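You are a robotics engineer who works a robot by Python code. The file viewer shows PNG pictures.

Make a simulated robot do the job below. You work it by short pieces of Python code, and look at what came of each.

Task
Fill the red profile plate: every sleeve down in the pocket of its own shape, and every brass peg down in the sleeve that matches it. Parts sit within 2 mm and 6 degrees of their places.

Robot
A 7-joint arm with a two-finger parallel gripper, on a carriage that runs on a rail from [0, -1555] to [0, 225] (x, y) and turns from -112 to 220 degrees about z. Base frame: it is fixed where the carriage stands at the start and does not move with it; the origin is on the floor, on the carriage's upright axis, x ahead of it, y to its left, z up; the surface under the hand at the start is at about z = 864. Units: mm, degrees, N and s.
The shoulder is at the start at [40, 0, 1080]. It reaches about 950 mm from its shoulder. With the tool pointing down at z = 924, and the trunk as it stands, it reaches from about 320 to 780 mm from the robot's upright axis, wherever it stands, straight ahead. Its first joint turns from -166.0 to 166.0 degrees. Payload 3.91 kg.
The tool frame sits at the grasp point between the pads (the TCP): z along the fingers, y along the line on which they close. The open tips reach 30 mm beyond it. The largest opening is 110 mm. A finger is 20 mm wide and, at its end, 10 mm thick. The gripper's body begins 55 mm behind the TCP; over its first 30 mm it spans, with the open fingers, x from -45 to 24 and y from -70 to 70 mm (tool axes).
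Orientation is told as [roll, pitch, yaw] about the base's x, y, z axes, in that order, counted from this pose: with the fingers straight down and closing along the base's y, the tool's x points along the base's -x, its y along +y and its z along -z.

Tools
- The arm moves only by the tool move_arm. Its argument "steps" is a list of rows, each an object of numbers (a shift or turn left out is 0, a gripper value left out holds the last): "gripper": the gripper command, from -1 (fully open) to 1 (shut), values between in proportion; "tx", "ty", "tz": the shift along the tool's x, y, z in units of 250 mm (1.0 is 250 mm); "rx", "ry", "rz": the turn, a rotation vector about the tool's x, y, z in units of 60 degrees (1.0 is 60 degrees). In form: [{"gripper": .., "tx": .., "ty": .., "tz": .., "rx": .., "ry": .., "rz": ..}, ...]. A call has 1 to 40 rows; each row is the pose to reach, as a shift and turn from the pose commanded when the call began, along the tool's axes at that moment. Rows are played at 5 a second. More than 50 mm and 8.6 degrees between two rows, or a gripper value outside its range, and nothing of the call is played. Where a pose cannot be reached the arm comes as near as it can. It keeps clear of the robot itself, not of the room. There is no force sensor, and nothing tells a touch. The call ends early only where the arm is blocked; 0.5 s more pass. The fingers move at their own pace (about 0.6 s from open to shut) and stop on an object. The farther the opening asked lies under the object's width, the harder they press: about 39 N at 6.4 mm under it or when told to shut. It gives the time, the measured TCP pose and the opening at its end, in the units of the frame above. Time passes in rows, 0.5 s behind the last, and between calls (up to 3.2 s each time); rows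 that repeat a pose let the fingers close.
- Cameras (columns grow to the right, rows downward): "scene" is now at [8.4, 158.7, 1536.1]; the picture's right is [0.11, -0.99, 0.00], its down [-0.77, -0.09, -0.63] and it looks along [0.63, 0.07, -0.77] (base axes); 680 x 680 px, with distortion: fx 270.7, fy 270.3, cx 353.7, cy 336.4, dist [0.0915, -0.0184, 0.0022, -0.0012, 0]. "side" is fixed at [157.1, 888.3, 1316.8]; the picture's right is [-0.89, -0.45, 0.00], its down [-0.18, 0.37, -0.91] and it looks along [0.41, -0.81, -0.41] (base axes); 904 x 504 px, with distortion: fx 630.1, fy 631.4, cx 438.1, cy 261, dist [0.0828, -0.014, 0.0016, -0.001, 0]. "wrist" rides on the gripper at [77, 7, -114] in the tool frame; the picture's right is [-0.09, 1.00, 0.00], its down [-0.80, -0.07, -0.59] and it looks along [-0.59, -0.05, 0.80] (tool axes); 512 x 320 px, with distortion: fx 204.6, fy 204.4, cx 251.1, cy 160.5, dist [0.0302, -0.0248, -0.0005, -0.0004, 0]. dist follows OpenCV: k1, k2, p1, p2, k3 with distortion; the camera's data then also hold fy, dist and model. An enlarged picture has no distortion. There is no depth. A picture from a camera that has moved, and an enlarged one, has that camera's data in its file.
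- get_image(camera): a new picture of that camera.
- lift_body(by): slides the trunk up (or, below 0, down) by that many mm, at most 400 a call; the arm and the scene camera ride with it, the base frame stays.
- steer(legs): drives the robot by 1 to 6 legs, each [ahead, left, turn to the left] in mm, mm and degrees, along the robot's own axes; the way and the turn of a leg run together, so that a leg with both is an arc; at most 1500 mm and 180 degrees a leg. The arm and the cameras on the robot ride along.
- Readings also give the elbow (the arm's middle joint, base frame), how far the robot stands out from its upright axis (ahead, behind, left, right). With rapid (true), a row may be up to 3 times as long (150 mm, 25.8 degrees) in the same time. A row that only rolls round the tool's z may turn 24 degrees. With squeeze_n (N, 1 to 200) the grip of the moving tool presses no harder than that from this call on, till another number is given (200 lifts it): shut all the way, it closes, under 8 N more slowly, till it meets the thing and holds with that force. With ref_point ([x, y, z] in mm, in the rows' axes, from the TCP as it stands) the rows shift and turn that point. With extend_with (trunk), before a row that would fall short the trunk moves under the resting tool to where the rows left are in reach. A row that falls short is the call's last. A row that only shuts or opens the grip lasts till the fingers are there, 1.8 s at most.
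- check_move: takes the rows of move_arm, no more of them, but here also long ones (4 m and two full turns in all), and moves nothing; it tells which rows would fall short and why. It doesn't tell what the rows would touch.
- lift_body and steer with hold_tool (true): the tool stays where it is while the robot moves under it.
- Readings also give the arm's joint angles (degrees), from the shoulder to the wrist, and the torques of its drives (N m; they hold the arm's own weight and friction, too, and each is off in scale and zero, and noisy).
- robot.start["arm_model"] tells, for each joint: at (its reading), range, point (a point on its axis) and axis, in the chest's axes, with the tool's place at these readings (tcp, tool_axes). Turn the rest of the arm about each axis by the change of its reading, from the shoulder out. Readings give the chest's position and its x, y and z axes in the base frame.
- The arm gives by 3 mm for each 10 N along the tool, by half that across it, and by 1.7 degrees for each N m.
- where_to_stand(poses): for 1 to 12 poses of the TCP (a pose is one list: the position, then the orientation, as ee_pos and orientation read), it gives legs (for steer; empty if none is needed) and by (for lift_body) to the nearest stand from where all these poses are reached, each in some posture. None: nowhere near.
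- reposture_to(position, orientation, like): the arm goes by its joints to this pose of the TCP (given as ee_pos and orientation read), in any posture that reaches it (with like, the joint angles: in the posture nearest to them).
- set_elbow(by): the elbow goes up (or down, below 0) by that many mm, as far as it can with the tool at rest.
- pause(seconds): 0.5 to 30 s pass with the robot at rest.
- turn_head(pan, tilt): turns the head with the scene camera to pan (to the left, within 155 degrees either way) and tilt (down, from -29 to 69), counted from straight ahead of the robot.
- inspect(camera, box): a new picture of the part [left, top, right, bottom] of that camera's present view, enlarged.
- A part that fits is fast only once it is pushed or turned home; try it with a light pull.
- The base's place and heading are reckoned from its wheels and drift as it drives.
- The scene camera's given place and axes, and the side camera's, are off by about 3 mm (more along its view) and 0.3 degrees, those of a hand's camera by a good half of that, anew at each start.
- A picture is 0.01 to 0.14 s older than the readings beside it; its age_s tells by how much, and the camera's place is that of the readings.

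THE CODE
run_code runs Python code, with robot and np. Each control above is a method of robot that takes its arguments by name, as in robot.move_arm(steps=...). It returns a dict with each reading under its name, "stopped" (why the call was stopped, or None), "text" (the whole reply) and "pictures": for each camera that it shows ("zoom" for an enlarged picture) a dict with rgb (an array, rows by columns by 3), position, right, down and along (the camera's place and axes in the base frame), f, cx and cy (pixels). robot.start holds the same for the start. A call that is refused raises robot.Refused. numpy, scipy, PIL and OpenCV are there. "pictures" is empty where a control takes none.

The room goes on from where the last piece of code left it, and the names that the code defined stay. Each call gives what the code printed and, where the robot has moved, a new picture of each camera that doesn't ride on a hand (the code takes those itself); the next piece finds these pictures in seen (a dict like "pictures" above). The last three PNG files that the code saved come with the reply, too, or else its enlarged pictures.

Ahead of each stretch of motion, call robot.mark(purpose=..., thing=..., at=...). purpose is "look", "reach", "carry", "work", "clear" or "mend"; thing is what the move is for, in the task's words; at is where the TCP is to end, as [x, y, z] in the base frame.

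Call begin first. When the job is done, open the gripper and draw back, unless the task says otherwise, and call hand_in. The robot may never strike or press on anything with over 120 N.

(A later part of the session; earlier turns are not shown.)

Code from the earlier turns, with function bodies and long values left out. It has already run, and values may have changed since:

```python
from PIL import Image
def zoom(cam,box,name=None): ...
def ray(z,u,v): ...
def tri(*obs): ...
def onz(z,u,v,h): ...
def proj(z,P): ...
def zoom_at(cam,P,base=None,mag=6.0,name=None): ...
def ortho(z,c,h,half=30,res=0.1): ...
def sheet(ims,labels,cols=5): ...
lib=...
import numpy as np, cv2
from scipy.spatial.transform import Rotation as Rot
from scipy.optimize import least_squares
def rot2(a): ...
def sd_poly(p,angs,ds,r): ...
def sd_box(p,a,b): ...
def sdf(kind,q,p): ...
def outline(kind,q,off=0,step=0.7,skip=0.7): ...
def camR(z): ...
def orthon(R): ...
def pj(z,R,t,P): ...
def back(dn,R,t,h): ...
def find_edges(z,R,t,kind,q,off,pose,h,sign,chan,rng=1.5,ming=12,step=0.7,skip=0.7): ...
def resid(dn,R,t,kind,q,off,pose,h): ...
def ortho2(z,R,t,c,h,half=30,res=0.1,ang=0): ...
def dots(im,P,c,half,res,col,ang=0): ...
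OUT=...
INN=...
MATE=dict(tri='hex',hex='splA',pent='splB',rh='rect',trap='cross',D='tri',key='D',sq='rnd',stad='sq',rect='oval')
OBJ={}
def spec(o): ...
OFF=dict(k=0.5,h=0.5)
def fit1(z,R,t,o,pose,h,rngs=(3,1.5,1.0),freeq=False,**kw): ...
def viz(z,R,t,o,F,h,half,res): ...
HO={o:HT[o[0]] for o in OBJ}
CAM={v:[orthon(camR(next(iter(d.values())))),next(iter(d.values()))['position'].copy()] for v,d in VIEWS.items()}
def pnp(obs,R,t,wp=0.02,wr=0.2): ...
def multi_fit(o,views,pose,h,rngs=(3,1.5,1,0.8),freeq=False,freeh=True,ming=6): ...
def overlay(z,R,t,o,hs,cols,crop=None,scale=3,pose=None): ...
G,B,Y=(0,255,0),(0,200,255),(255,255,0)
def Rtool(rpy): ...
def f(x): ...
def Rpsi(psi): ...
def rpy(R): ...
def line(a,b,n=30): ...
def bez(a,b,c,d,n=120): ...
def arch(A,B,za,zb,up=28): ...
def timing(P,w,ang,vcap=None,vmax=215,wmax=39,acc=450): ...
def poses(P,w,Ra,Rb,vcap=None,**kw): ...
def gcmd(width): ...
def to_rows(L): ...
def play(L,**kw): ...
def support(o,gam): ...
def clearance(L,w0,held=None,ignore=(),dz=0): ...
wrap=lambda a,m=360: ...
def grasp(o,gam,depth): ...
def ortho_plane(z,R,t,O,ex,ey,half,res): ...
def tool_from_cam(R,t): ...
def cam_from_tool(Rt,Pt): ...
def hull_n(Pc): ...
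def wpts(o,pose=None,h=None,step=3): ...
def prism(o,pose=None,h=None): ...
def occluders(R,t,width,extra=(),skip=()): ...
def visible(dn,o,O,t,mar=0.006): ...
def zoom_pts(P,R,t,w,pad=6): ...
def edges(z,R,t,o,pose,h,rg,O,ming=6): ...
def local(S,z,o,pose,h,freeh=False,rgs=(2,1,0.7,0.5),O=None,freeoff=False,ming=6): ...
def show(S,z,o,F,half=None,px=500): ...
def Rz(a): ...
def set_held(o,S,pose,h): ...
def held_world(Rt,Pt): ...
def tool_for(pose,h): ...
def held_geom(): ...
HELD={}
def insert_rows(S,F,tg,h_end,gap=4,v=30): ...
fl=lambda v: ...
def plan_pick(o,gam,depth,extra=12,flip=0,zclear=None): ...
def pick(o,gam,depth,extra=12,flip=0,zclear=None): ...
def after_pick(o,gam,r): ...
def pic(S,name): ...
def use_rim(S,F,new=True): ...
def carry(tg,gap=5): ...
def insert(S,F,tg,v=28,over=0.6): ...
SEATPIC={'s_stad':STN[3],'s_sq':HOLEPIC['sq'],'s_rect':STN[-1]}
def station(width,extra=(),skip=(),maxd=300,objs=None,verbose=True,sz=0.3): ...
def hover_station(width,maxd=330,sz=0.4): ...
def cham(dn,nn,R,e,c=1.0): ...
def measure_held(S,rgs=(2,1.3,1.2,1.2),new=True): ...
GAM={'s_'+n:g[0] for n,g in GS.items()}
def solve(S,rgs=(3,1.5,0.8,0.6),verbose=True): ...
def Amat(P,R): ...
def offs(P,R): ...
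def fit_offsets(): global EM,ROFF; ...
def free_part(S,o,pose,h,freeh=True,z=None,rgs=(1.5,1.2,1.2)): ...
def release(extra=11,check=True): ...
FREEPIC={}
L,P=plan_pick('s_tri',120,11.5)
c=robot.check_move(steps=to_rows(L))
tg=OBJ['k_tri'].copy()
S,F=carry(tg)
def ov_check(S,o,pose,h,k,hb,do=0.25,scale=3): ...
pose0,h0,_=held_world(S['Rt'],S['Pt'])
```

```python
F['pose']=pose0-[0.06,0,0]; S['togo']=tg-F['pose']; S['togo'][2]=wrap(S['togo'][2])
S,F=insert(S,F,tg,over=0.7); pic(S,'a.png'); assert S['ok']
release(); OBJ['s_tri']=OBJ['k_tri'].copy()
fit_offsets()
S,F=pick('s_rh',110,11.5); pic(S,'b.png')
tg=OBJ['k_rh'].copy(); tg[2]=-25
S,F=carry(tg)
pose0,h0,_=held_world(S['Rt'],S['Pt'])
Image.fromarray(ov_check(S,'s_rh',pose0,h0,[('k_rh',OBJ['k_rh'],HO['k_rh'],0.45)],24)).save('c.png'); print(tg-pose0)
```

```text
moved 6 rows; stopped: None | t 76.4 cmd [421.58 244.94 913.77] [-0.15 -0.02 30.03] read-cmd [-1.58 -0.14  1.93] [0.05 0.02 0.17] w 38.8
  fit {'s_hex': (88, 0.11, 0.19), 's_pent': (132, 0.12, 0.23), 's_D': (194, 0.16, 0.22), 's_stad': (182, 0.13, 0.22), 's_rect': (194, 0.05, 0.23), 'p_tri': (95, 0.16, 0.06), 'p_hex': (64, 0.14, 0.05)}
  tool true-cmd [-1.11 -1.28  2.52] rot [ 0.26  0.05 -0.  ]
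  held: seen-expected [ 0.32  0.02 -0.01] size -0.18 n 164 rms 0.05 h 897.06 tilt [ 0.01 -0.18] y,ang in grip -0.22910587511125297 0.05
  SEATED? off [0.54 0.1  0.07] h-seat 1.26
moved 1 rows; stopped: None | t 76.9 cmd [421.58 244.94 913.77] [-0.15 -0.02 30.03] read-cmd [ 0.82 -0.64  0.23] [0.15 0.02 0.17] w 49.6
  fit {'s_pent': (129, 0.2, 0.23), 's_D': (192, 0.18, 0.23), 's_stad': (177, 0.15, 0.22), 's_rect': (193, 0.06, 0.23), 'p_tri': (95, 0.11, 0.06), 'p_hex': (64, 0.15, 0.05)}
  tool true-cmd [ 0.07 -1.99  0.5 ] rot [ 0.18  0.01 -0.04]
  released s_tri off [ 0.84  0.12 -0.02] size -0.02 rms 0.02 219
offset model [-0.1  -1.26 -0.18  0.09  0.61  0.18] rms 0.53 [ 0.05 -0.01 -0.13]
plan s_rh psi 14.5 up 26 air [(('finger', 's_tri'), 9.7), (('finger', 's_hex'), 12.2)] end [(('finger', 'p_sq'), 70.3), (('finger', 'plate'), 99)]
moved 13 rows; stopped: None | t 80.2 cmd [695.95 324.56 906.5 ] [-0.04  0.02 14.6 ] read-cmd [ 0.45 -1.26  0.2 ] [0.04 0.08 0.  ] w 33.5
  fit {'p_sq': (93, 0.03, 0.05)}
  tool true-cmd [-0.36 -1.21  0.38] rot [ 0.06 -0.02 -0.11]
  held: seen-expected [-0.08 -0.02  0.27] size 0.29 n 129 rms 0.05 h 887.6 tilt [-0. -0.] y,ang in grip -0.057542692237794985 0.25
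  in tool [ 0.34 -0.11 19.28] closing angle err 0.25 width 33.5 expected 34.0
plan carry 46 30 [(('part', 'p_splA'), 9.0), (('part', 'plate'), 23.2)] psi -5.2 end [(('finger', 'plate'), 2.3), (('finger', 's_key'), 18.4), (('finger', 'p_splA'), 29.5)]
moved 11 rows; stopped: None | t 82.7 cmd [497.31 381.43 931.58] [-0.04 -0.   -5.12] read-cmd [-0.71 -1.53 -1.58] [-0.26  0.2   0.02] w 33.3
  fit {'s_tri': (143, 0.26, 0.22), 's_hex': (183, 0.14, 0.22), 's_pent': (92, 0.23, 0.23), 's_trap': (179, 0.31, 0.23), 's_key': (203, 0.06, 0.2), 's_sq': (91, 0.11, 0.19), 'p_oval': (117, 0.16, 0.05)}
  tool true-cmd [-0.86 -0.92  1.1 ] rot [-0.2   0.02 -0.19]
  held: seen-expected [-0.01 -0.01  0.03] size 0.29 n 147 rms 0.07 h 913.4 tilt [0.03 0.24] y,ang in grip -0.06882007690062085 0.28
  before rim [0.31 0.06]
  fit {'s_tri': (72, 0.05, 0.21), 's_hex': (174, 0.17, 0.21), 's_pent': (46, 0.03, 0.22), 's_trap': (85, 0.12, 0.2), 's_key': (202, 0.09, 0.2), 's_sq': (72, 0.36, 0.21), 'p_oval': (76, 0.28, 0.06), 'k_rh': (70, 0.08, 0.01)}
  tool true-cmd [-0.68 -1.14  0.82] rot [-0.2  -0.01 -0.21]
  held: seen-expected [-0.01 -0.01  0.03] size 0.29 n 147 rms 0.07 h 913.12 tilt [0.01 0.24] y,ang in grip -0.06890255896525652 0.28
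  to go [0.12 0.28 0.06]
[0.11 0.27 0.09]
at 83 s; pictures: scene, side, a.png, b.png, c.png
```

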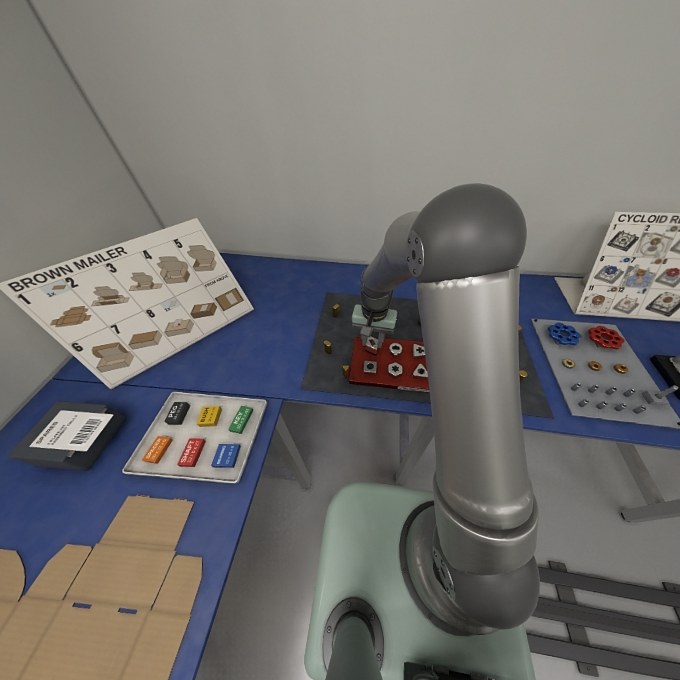

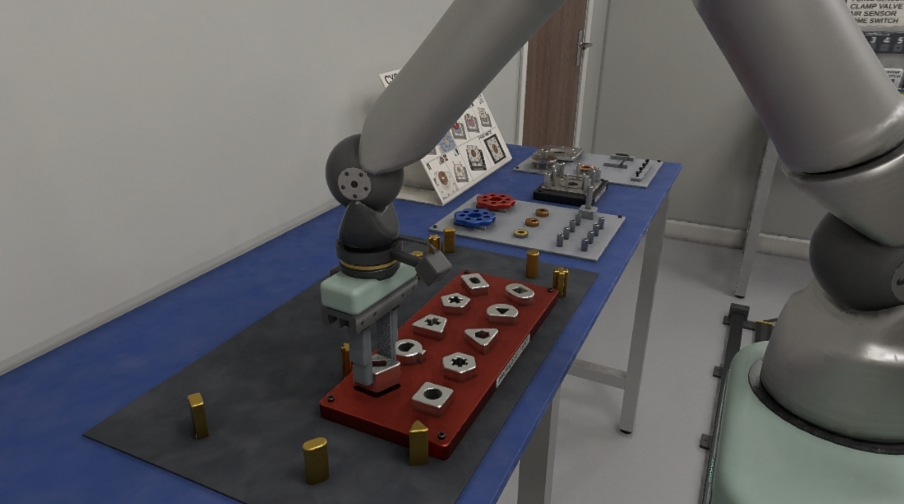

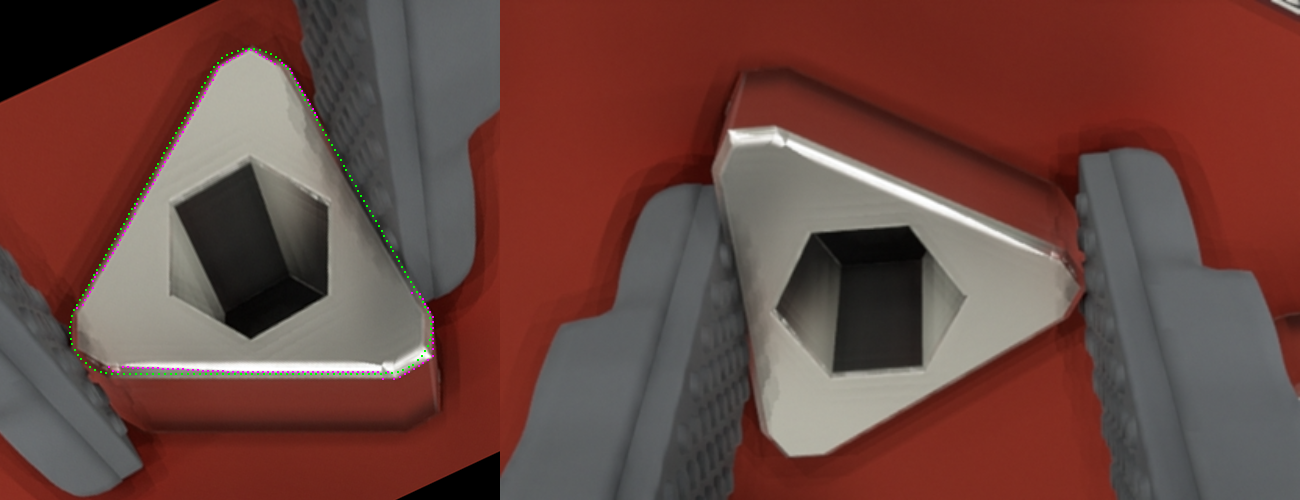

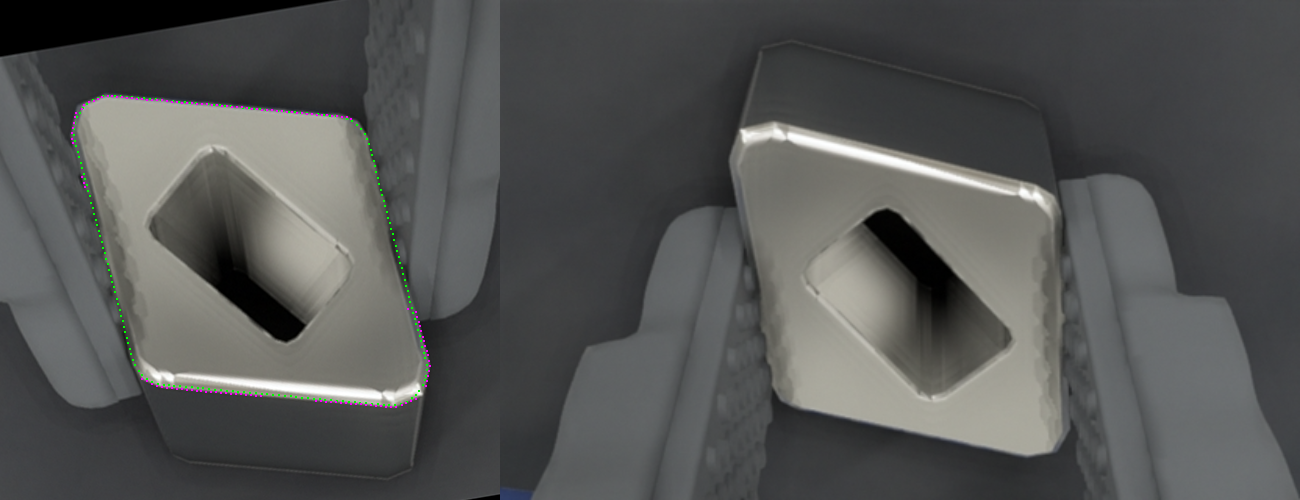

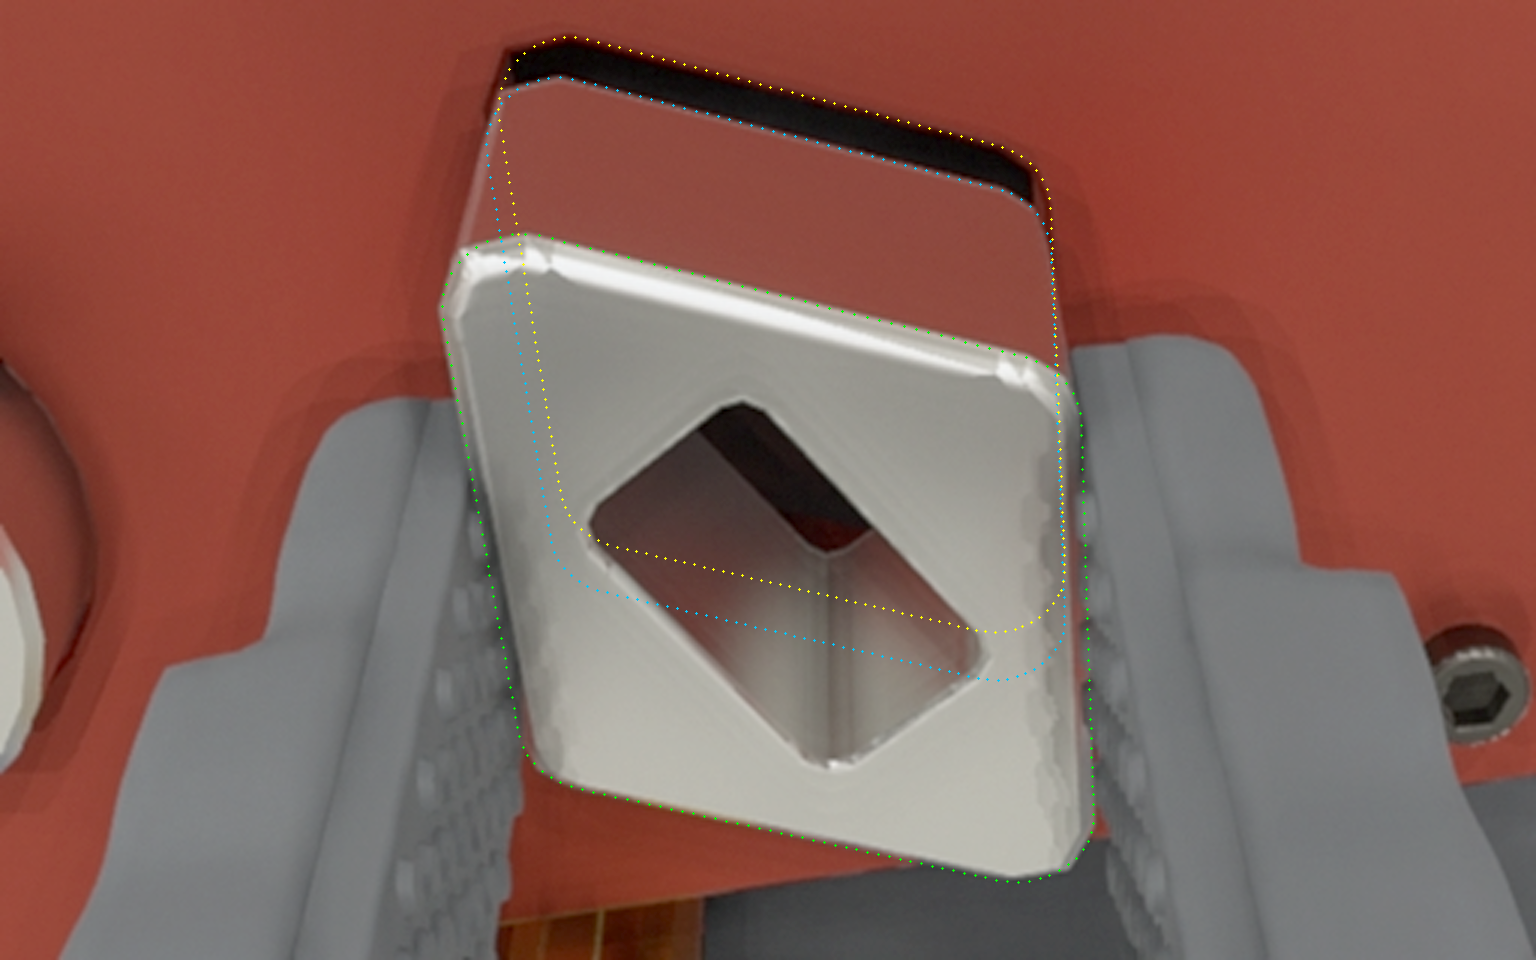

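```python
S,F=insert(S,F,tg,over=0.5); pic(S,'a.png'); assert S['ok']
release()
sd=robot.get_image(camera='side')['pictures']['side']
ims=[];ls=[]
for n in OUT:
    o='s_'+n; z=zoom_at('side',[*OBJ[o][:2],893],sd)
    ims.append(cv2.resize(overlay(z,*CAM['D1'],o,[895.8,882.7],[G,B],pose=np.r_[OBJ['k_'+n][:2],OBJ[o][2]]),(375,375),interpolation=cv2.INTER_AREA)); ls.append(n)
Image.fromarray(sheet(ims,ls,4)).save('b.png')
```

```text
moved 6 rows; stopped: None | t 84.1 cmd [497.43 381.63 913.76] [ 0.2   0.01 -5.06] read-cmd [-0.13 -1.43  0.44] [ 0.1  -0.11 -0.04] w 33.6
  fit {'s_tri': (106, 0.05, 0.21), 's_hex': (205, 0.1, 0.22), 's_pent': (101, 0.03, 0.21), 's_trap': (168, 0.17, 0.23), 's_key': (199, 0.05, 0.21), 's_sq': (80, 0.17, 0.22), 'p_oval': (140, 0.08, 0.05)}
  tool true-cmd [-0.81 -1.15  2.33] rot [ 0.08 -0.07 -0.28]
  held: seen-expected [-0.04 -0.01  0.01] size 0.29 n 147 rms 0.05 h 896.81 tilt [-0.06 -0.27] y,ang in grip -0.0715920781244586 0.26
  SEATED? off [-0.14  0.09 -0.07] h-seat 1.01
moved 1 rows; stopped: None | t 84.6 cmd [497.43 381.63 913.76] [ 0.2   0.01 -5.06] read-cmd [-0.43 -2.03 -0.96] [ 0.1  -0.11 -0.04] w 44.4
  fit {'s_tri': (103, 0.05, 0.22), 's_hex': (211, 0.1, 0.22), 's_pent': (96, 0.03, 0.21), 's_trap': (178, 0.14, 0.23), 's_key': (170, 0.06, 0.22), 's_sq': (91, 0.12, 0.22), 'p_oval': (137, 0.08, 0.05)}
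  tool true-cmd [-0.69 -1.    0.16] rot [ 0.04 -0.05 -0.24]
  released s_rh off [-0.09  0.1   0.19] size 0.23 rms 0.02 225
at 85 s; pictures: scene, side, a.png, b.png
```

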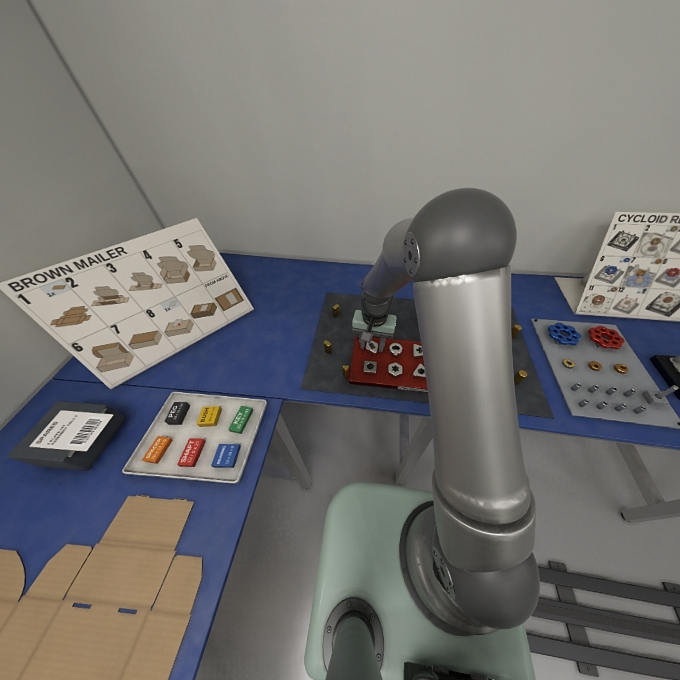

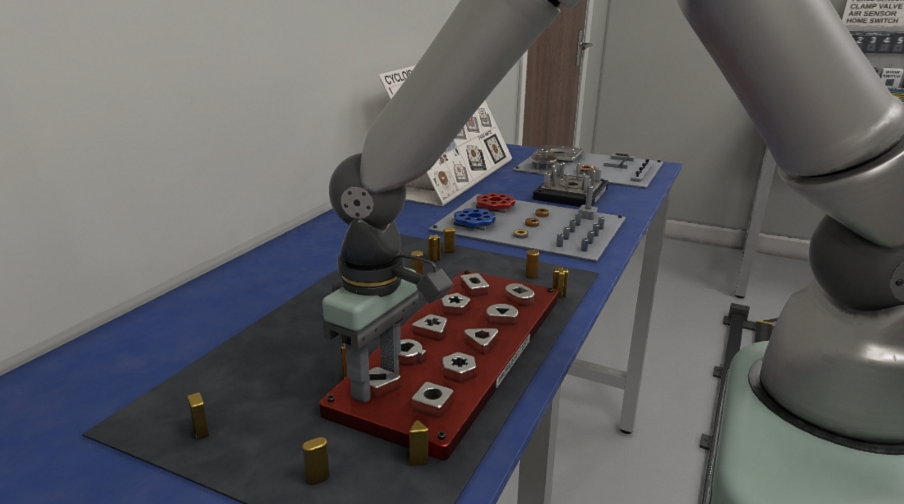

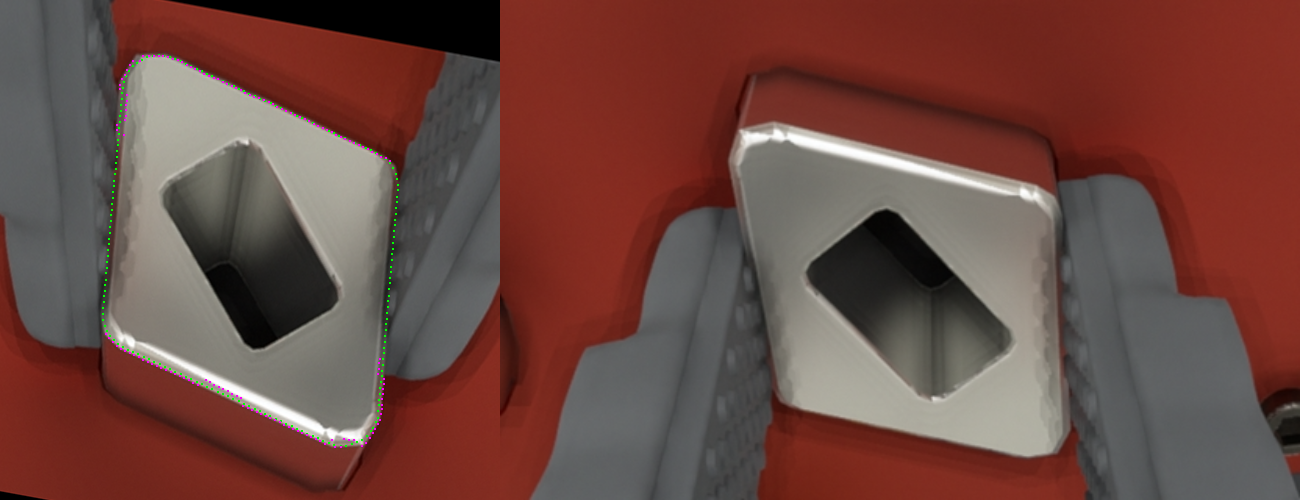

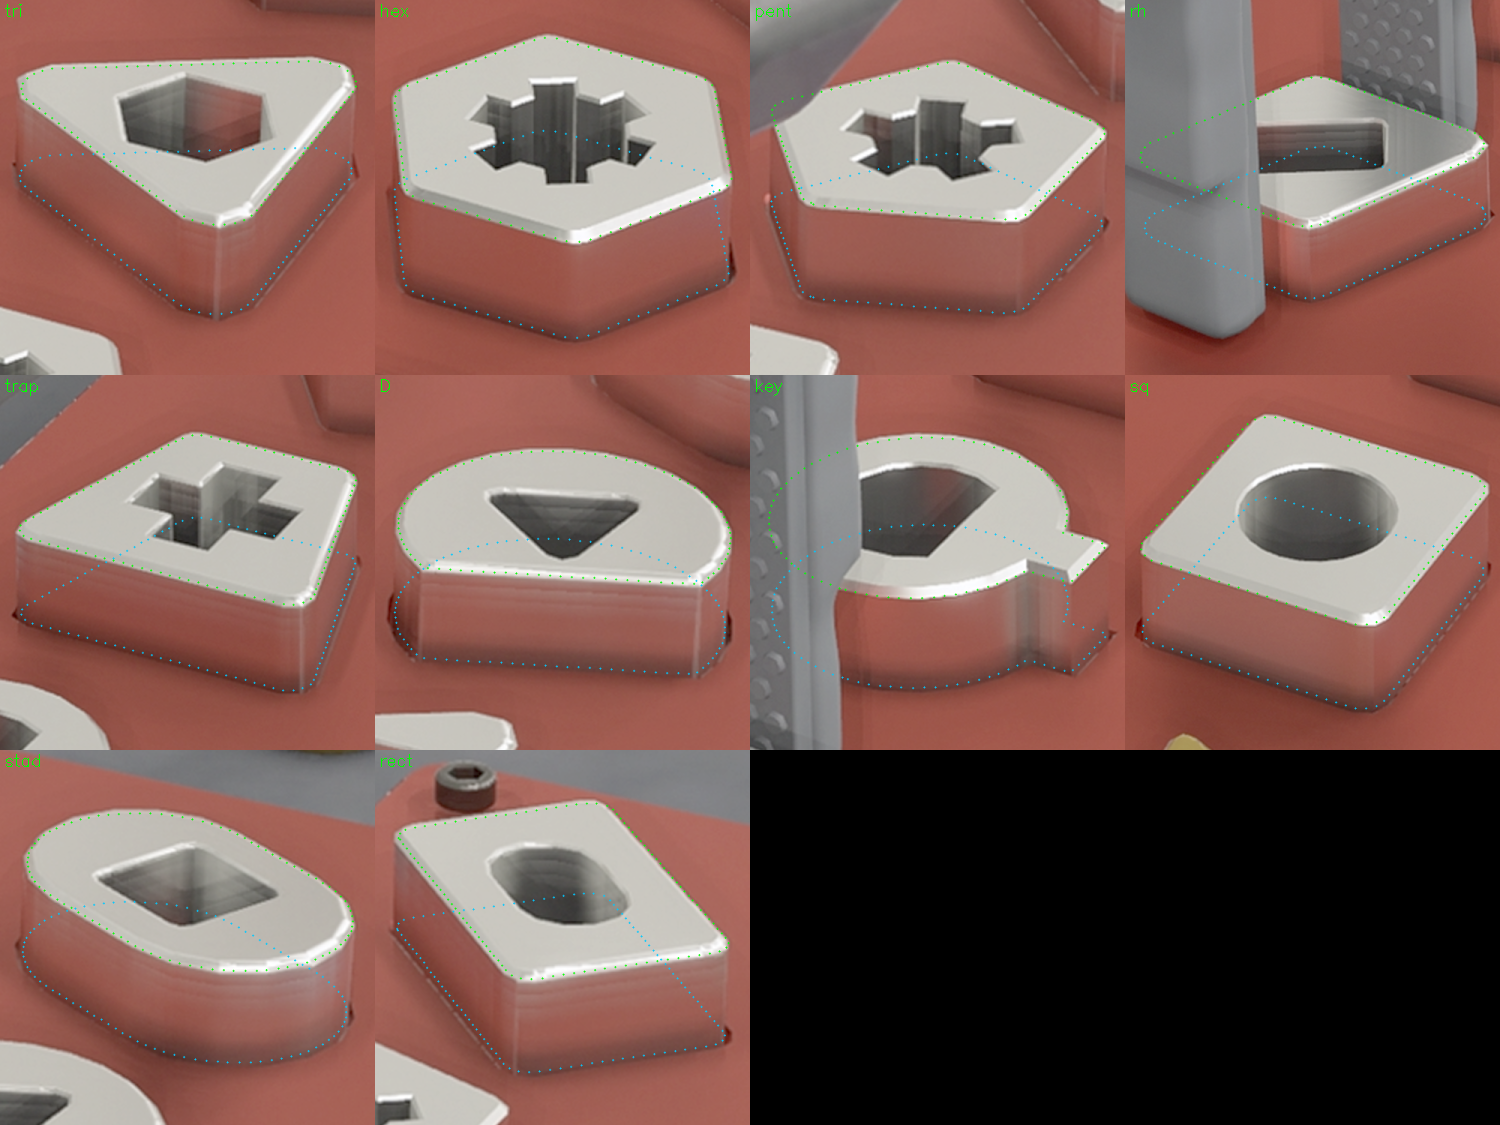

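```python
HN=dict(tri=[0,0,30],hex=[0,0,30],pent=[0,0,180],rh=[0,0,55],trap=[0,0,0],D=[-1.9,0,180],key=[0,0,0],sq=[0,0,0],stad=[0,0,0],rect=[0,0,0])
OFF['h']=0.3
ims=[];ls=[]
for n in OUT:
    o='s_'+n
    for tag,Sx in (('seat',SEATPIC[o]),('free',FREEPIC.get(o))):
        if Sx is None: continue
        if tag=='seat': z=Sx['zh']; F0_=Sx['F']; 
        else: F0_=Sx['Ffree']; z=F0_['z']
        Fx=free_part(Sx,o,F0_['pose'],F0_['h'],z=z) if tag=='free' else F0_
        p=Fx['pose']; hp=np.r_[p[:2]+rot2(p[2])@HN[n][:2],p[2]+HN[n][2]]
        Fh=local(Sx,z,'h_'+n,hp,Fx['h']+0.55,O=[],freeoff=True,ming=5,rgs=(1,0.7,0.5))
        d=Fh['pose']-hp
        print(n,tag,'hole-nominal in tool',d[:2]@Sx['Rt'][:2,:2],'in part',d[:2]@rot2(p[2]),'ang',round(d[2],2),'size',round(Fh['do']+0.3,2),'rms',round(Fh['rms'],2),Fh['n'])
    ims.append(viz(z,Sx['R'],Sx['t'],'h_'+n,Fh,Fh['h'],14,28/375)); ls.append(n)
Image.fromarray(sheet(ims,ls,4)).save('b.png')
print(INN)
```

```text
tri seat hole-nominal in tool [0.4  0.06] in part [0.37 0.15] ang -0.25 size 0.29 rms 0.05 130
tri free hole-nominal in tool [0.39 0.33] in part [ 0.5  -0.09] ang -0.02 size 0.34 rms 0.04 131
hex seat hole-nominal in tool [0.01 0.  ] in part [-0.01 -0.  ] ang -0.32 size 0.27 rms 0.04 110
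hex free hole-nominal in tool [0.   0.02] in part [-0.01  0.02] ang 0.05 size 0.31 rms 0.04 112
pent seat hole-nominal in tool [-0.02 -0.  ] in part [-0.01  0.01] ang -0.06 size 0.23 rms 0.03 129
pent free hole-nominal in tool [-0.02  0.01] in part [-0.02 -0.01] ang -0.06 size 0.25 rms 0.03 131
rh seat hole-nominal in tool [-0.33 -0.01] in part [0.31 0.1 ] ang -0.41 size 0.4 rms 0.1 169
rh free hole-nominal in tool [-0.25  0.01] in part [0.23 0.09] ang -0.74 size 0.35 rms 0.12 169
trap seat hole-nominal in tool [-0.06 -0.01] in part [0.01 0.06] ang 0.11 size 0.4 rms 0.03 163
trap free hole-nominal in tool [-0.02  0.01] in part [-0.01  0.02] ang -0.05 size 0.39 rms 0.03 158
D seat hole-nominal in tool [-0.04 -0.33] in part [-0.33 -0.04] ang -0.33 size 0.41 rms 0.1 143
D free hole-nominal in tool [-0.03 -0.3 ] in part [-0.3  -0.03] ang -0.29 size 0.44 rms 0.08 145
key seat hole-nominal in tool [-0.17 -0.22] in part [-0.25  0.13] ang 0.12 size 0.16 rms 0.06 136
key free hole-nominal in tool [-0.18 -0.13] in part [-0.21  0.05] ang -2.2 size 0.17 rms 0.07 134
sq seat hole-nominal in tool [-0.16 -0.16] in part [ 0.16 -0.16] ang -0.0 size 0.3 rms 0.03 137
Traceback (most recent call last):
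  File "code45", line 16, in <module>
    ims.append(viz(z,Sx['R'],Sx['t'],'h_'+n,Fh,Fh['h'],14,28/375)); ls.append(n)
                     ~~^^^^^
TypeError: 'NoneType' object is not subscriptable
at 85 s; pictures: none, as the robot has not moved
```

```python
HN['D'][0]=-2.2
ims=[];ls=[];HQ={}
for n in OUT:
    o='s_'+n; Sx=SEATPIC[o]; z=Sx['zh']; p=Sx['F']['pose']; h=Sx['F']['h']+0.55
    hp=np.r_[p[:2]+rot2(p[2])@HN[n][:2],p[2]+HN[n][2]]
    Fh=fit1(z,Sx['R'],Sx['t'],'h_'+n,hp,h,rngs=(1,0.6,0.5),freeq=True,ming=6,step=0.3)
    d=Fh['pose']-hp; HQ[n]=Fh['q']
    print(n,MATE[n],'in tool',d[:2]@Sx['Rt'][:2,:2],'in part',d[:2]@rot2(p[2]),'ang',round(d[2],2),'q',Fh['q'],'peg q',np.array(INN[MATE[n]][1]),round(Fh['rms'],2),Fh['n'])
    ims.append(viz(z,Sx['R'],Sx['t'],'h_'+n,Fh,h,14,28/375)); ls.append(n)
Image.fromarray(sheet(ims,ls,4)).save('b.png')
```

```text
tri hex in tool [0.33 0.05] in part [0.31 0.12] ang -0.43 q [9.02 0.71] peg q [8.97 1.12] 0.11 181
hex splA in tool [0.01 0.02] in part [-0.02  0.01] ang -0.31 q [ 7.29 10.32  2.16] peg q [ 7.44 10.3   2.14] 0.04 167
pent splB in tool [-0. -0.] in part [-0.  0.] ang -0.07 q [ 6.86 10.49  2.56] peg q [ 7.04 10.58  2.6 ] 0.03 170
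rh rect in tool [-0.32  0.04] in part [0.28 0.14] ang -0.67 q [11.23  6.27  2.28] peg q [11.01  6.25  1.95] 0.09 227
trap cross in tool [-0.09 -0.04] in part [0.04 0.09] ang -0.07 q [10.45  4.03] peg q [10.37  3.87] 0.06 229
D tri in tool [-0.05 -0.02] in part [-0.02 -0.05] ang -0.28 q [6.28 2.1 ] peg q [6.15 1.8 ] 0.1 188
key D in tool [0.1  0.15] in part [ 0.15 -0.09] ang 0.21 q [10.53  5.79] peg q [10.42  6.36] 0.06 187
sq rnd in tool [-0.2  -0.08] in part [ 0.2  -0.08] ang -0.0 q [9.95] peg q [9.91] 0.09 195
stad sq in tool [-0.22 -0.28] in part [ 0.21 -0.28] ang -0.37 q [8.34 1.64] peg q [8.45 1.88] 0.12 212
rect oval in tool [-0.15 -0.04] in part [-0.04 -0.15] ang 0.1 q [6.67 4.98] peg q [6.74 4.86] 0.06 204
at 85 s; pictures: b.png
```

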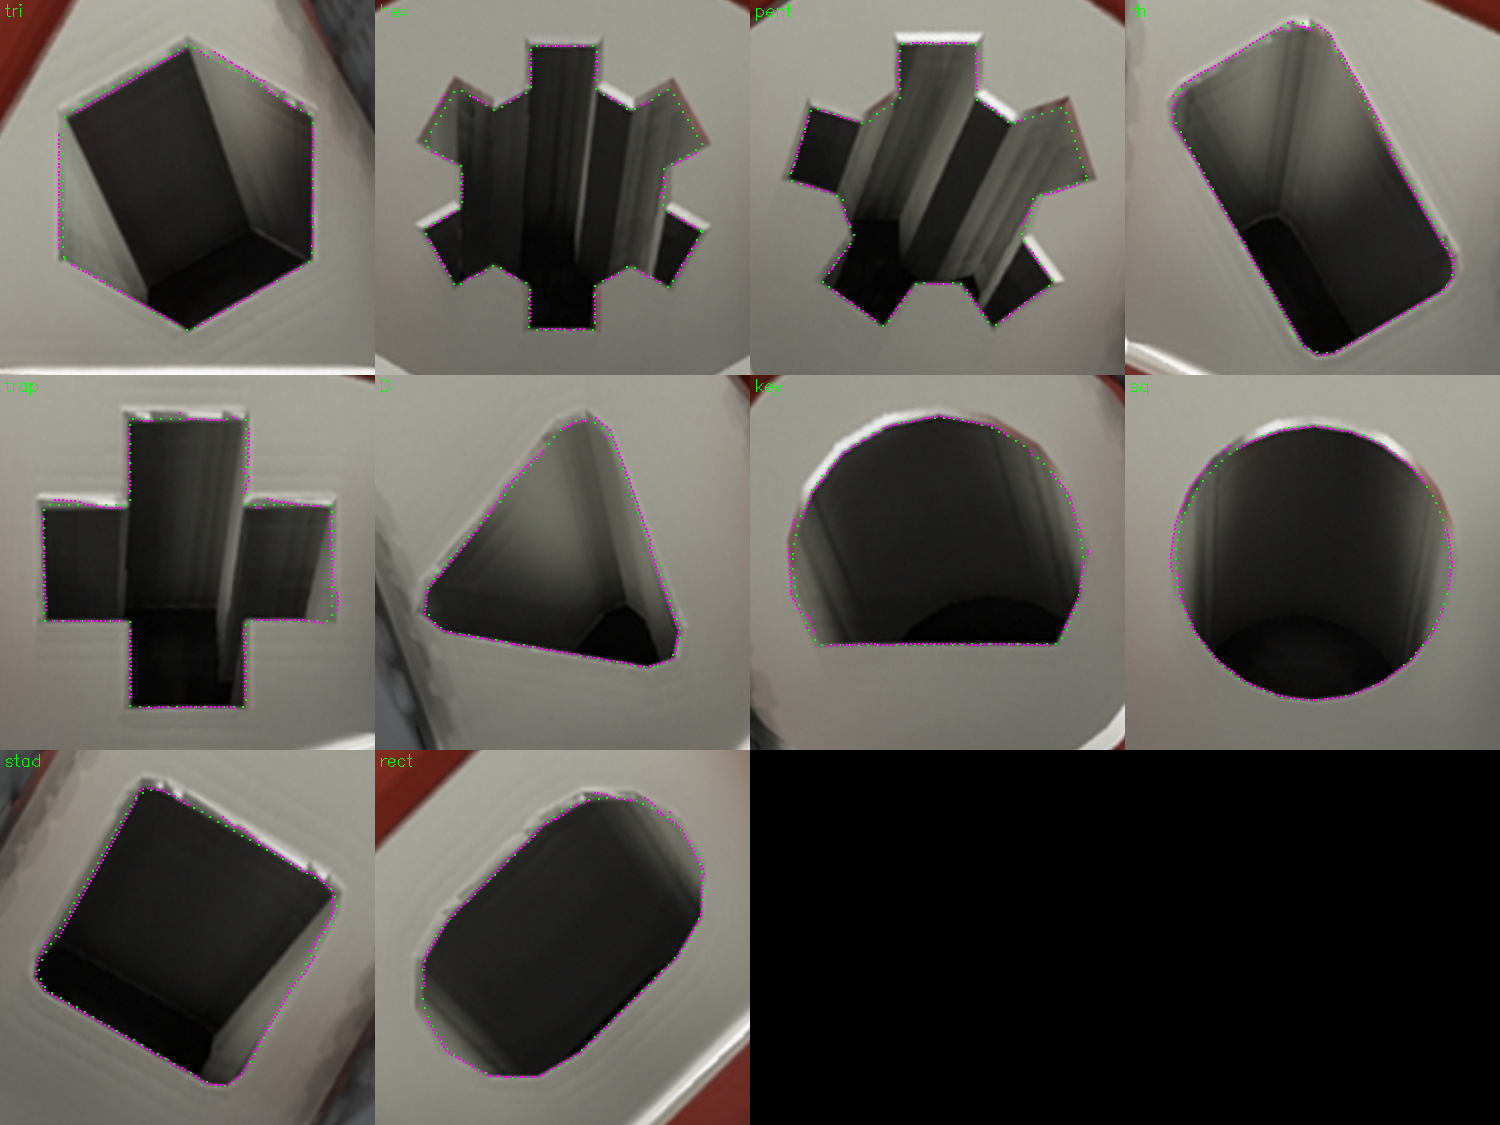

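```python
INN['D'][1]=[10.5,5.85]; INN['splA'][1]=[7.3,10.32,2.15]; INN['splB'][1]=[6.87,10.5,2.56]; INN['cross'][1]=[10.42,3.97]; INN['hex'][1]=[9.0,0.8]; INN['rnd'][1]=[9.93]
INN['sq'][1]=[8.4,1.8]; INN['tri'][1]=[6.2,2.0]; INN['rect'][1]=[11.1,6.25,2.1]; INN['oval'][1]=[6.7,4.93]
HN['rh'][2]=54.7
# clamp highlights at the flat top's brightness
lib=lib.replace("    g=-gaussian_filter1d(prof,2.0,axis=1,order=1)*3\n","""    if sign>0:
        Q=p-2.4*n; uv=pj(z,R,t,np.c_[Q,np.full(len(Q),h)])
        lev=map_coordinates(img,[uv[:,1],uv[:,0]],order=1,mode='nearest'); prof=np.minimum(prof,np.maximum(lev,np.median(lev))[:,None]+10)
    g=-gaussian_filter1d(prof,2.0,axis=1,order=1)*3
""")
open('lib.py','w').write(lib); exec(lib)
lib11=r'''
SLV={v:k for k,v in MATE.items()}
def hole_pose(n,pose=None):
    p=OBJ['s_'+n] if pose is None else pose
    return np.r_[p[:2]+rot2(p[2])@HN[n][:2],p[2]+HN[n][2]]
def sleeve_under(S,F,n,rgs=(1.2,0.8,0.6)):
    """place of the target sleeve from its outline and the visible rim of its hole, in this station's frame"""
    o='s_'+n; R,t=S['R'],S['t']; pose=OBJ[o].copy(); h=HO[o]; hh=h+0.55
    if 'zs' not in S: S['zs']=zoom_pts(wpts(o),R,t,S['w'])
    z=S['zs']; ex=prism(HELD['o'],F['pose'],F['h']); ex[len(ex)//2:,2]+=0.6
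    Of=[x for x in S['O'] if x[0]=='finger']; Oh=[('held',0,hull_n((ex-t)@R))]
    kind,q=spec(o)[:2]; kh,qh,oh=spec('h_'+n)[:3]; do=0.15 if n in('sq','key','hex','pent') else 0.26
    HO['h_'+n]=hh
    for it,rg in enumerate(rgs):
        dn,nn=edges(z,R,t,o,pose,h,max(rg,1.2),Of+Oh,4)
        ch=cham(dn,nn,R,resid(dn,R,t,kind,q,do,pose,h)*(it>0),1.0)
        dh,nh=edges(z,R,t,'h_'+n,hole_pose(n,pose),hh,rg,Of,6)
        if len(dh): dh=dh[visible(dh,o,Oh,t,mar=0.002)]
        def f(x):
            e=resid(dn,R,t,kind,q,do,x,h)+ch; e2=resid(dh,R,t,kh,qh,oh,hole_pose(n,x),hh) if len(dh) else np.zeros(0)
            return np.r_[e/(1+(e/0.1)**2)**0.25/(0.1*np.sqrt(max(len(e),60)/3)),e2/(1+(e2/0.1)**2)**0.25/(0.06*np.sqrt(max(len(e2),40)/3)),(x-OBJ[o])/[0.6,0.6,0.35]]
        pose=least_squares(f,pose).x
    e=resid(dn,R,t,kind,q,do,pose,h)+ch; e2=resid(dh,R,t,kh,qh,oh,hole_pose(n,pose),hh) if len(dh) else np.zeros(1)
    print('  sleeve seen-expected',pose-OBJ[o],'outer',len(e),np.median(np.abs(e)).round(2),'hole',len(dh),np.median(np.abs(e2)).round(2),np.median(e2).round(2))
    S['spose']=pose; return pose
def ov_peg(S,o,pose,h,n,spose,hb=42,scale=3):
    z=zoom_pts(np.vstack([prism(o,pose,h),wpts('h_'+n,hole_pose(n,spose),896.3)]),S['R'],S['t'],S['w'])
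    Sx=dict(S); Sx['zh']=z
    return ov_check(Sx,o,pose,h,[('h_'+n,hole_pose(n,spose),896.35,0.3),('s_'+n,spose,895.8,0.2)],hb,do=0.05,scale=scale)
def peg_target(o,sym,near,spose=None):
    tg=hole_pose(SLV[o[2:]],spose); tg[2]=near+wrap(tg[2]-near,sym) if sym else near
    return tg
def carry_peg(sym,near,name='c.png',gap=5):
    o=HELD['o']; n=SLV[o[2:]]
    S,F=carry(peg_target(o,sym,near),gap=gap)
    pose0,h0,_=held_world(S['Rt'],S['Pt'])
    slip=F['pose']-pose0; slip[2]=wrap(slip[2])
    if np.hypot(*slip[:2])<0.45: F['pose']=pose0+slip*0.3
    sp=sleeve_under(S,F,n); tg=peg_target(o,sym,near,sp)
    if not sym: tg[2]=F['pose'][2]
    d=tg-F['pose']; d[2]=wrap(d[2]); S['togo']=d; print('  TO GO',d)
    Image.fromarray(ov_peg(S,o,F['pose'],F['h'],n,sp)).save(name)
    return S,F,tg
'''
open('lib11.py','w').write(lib11); exec(lib11)
GAM.update(p_rect=90,p_oval=90,p_rnd=60,p_tri=60,p_cross=90,p_splA=90,p_sq=90,p_D=0,p_hex=60,p_splB=108)
fit_offsets()
S,F=pick('p_rect',90,15,extra=14)
Image.fromarray(ov_check(S,'p_rect',F['pose'],F['h'],[],42,do=0.05)).save('a.png')
```

```text
offset model [-0.16 -1.22 -0.14  0.11  0.54  0.1 ] rms 0.53 [ 0.04 -0.01 -0.13]
plan p_rect psi -33.8 up 26 air [(('finger', 's_rh'), 15.3), (('finger', 'p_rect'), 16.5)] end [(('finger', 'plate'), 76.5)]
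moved 11 rows; stopped: None | t 87.5 cmd [637.97 511.18 921.  ] [ -0.04  -0.01 -33.67] read-cmd [ 0.73 -0.68 -0.5 ] [ 0.04 -0.19 -0.03] w 11.5
  fit {'p_splA': (96, 0.1, 0.05)}
  tool true-cmd [-0.22 -0.29  0.26] rot [ 0.22 -0.11 -0.17]
  held: seen-expected [0.67 0.08 0.07] size 0.09 n 47 rms 0.01 h 905.6 tilt [-0.  0.] y,ang in grip -0.007071259617762102 0.11
  in tool [-0.73 -0.06 15.66] closing angle err 0.11 width 11.5 expected 12.5
at 88 s; pictures: scene, side, a.png
```

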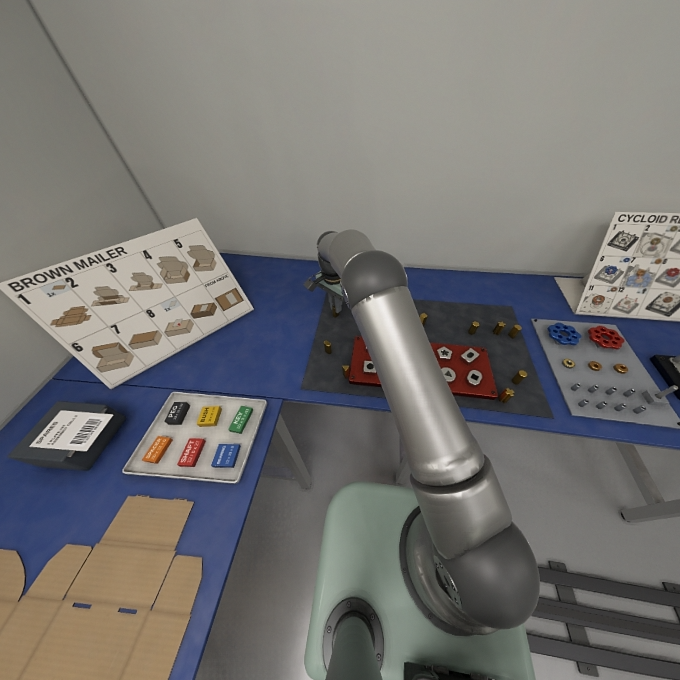

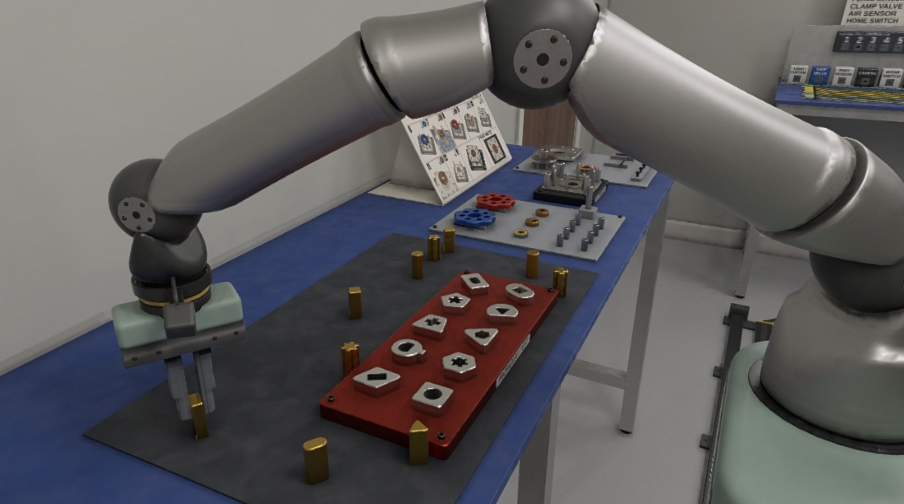

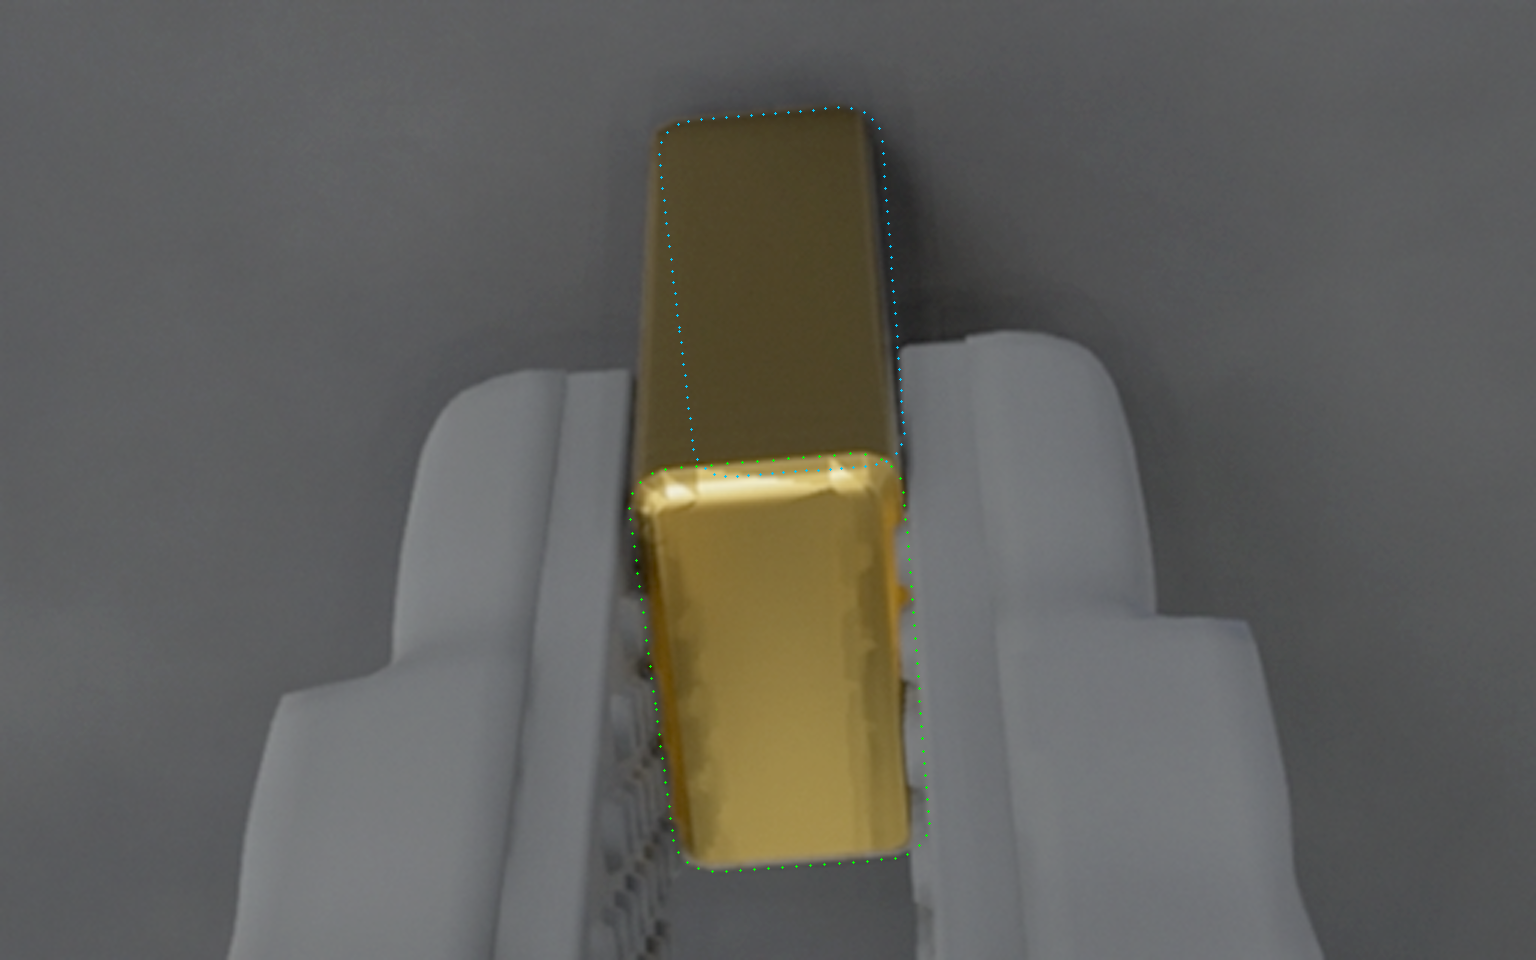

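```python
def straighten():
    """between the pads a peg stands square to the closing line"""
    R=HELD['R']; a=R[:,2]; b=np.array([a[0],0,a[2]]); b/=np.linalg.norm(b)
    HELD['R']=Rot.from_rotvec(np.cross(a,b)).as_matrix()@R
straighten(); print(np.degrees(HELD['R'][:2,2]))
S,F,tg=carry_peg(180,30)
```

```text
[0.02 0.  ]
plan carry 22 24 [(('part', 's_rh'), 18.3), (('part', 'p_splA'), 29.6)] psi 29.6 end [(('finger', 's_rh'), 2.8), (('finger', 'plate'), 16.7), (('finger', 's_key'), 27.3)]
moved 13 rows; stopped: None | t 90.5 cmd [496.27 381.45 959.96] [-0.03  0.05 29.69] read-cmd [-0.97 -1.65 -0.16] [ 0.03 -0.05  0.11] w 11.4
  fit {'s_rh': (122, 0.06, 0.22), 's_trap': (224, 0.06, 0.24), 's_key': (181, 0.09, 0.22), 's_sq': (135, 0.1, 0.21), 'p_tri': (130, 0.05, 0.05), 'p_oval': (146, 0.1, 0.06), 'p_splA': (113, 0.11, 0.06), 'p_sq': (120, 0.07, 0.06)}
  tool true-cmd [-0.68 -2.19  0.4 ] rot [ 0.14  0.04 -0.09]
  held: seen-expected [-0.   -0.01  0.  ] size 0.11 n 47 rms 0.01 h 944.7 tilt [ 0.05 -0.1 ] y,ang in grip -0.011529240058440776 0.12
  to go [ 0.11  0.85 -0.04]
  sleeve seen-expected [0.09 0.13 0.02] outer 123 0.08 hole 66 0.12 -0.04
  TO GO [ 0.2   0.97 -0.02]
at 91 s; pictures: scene, side, c.png
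```

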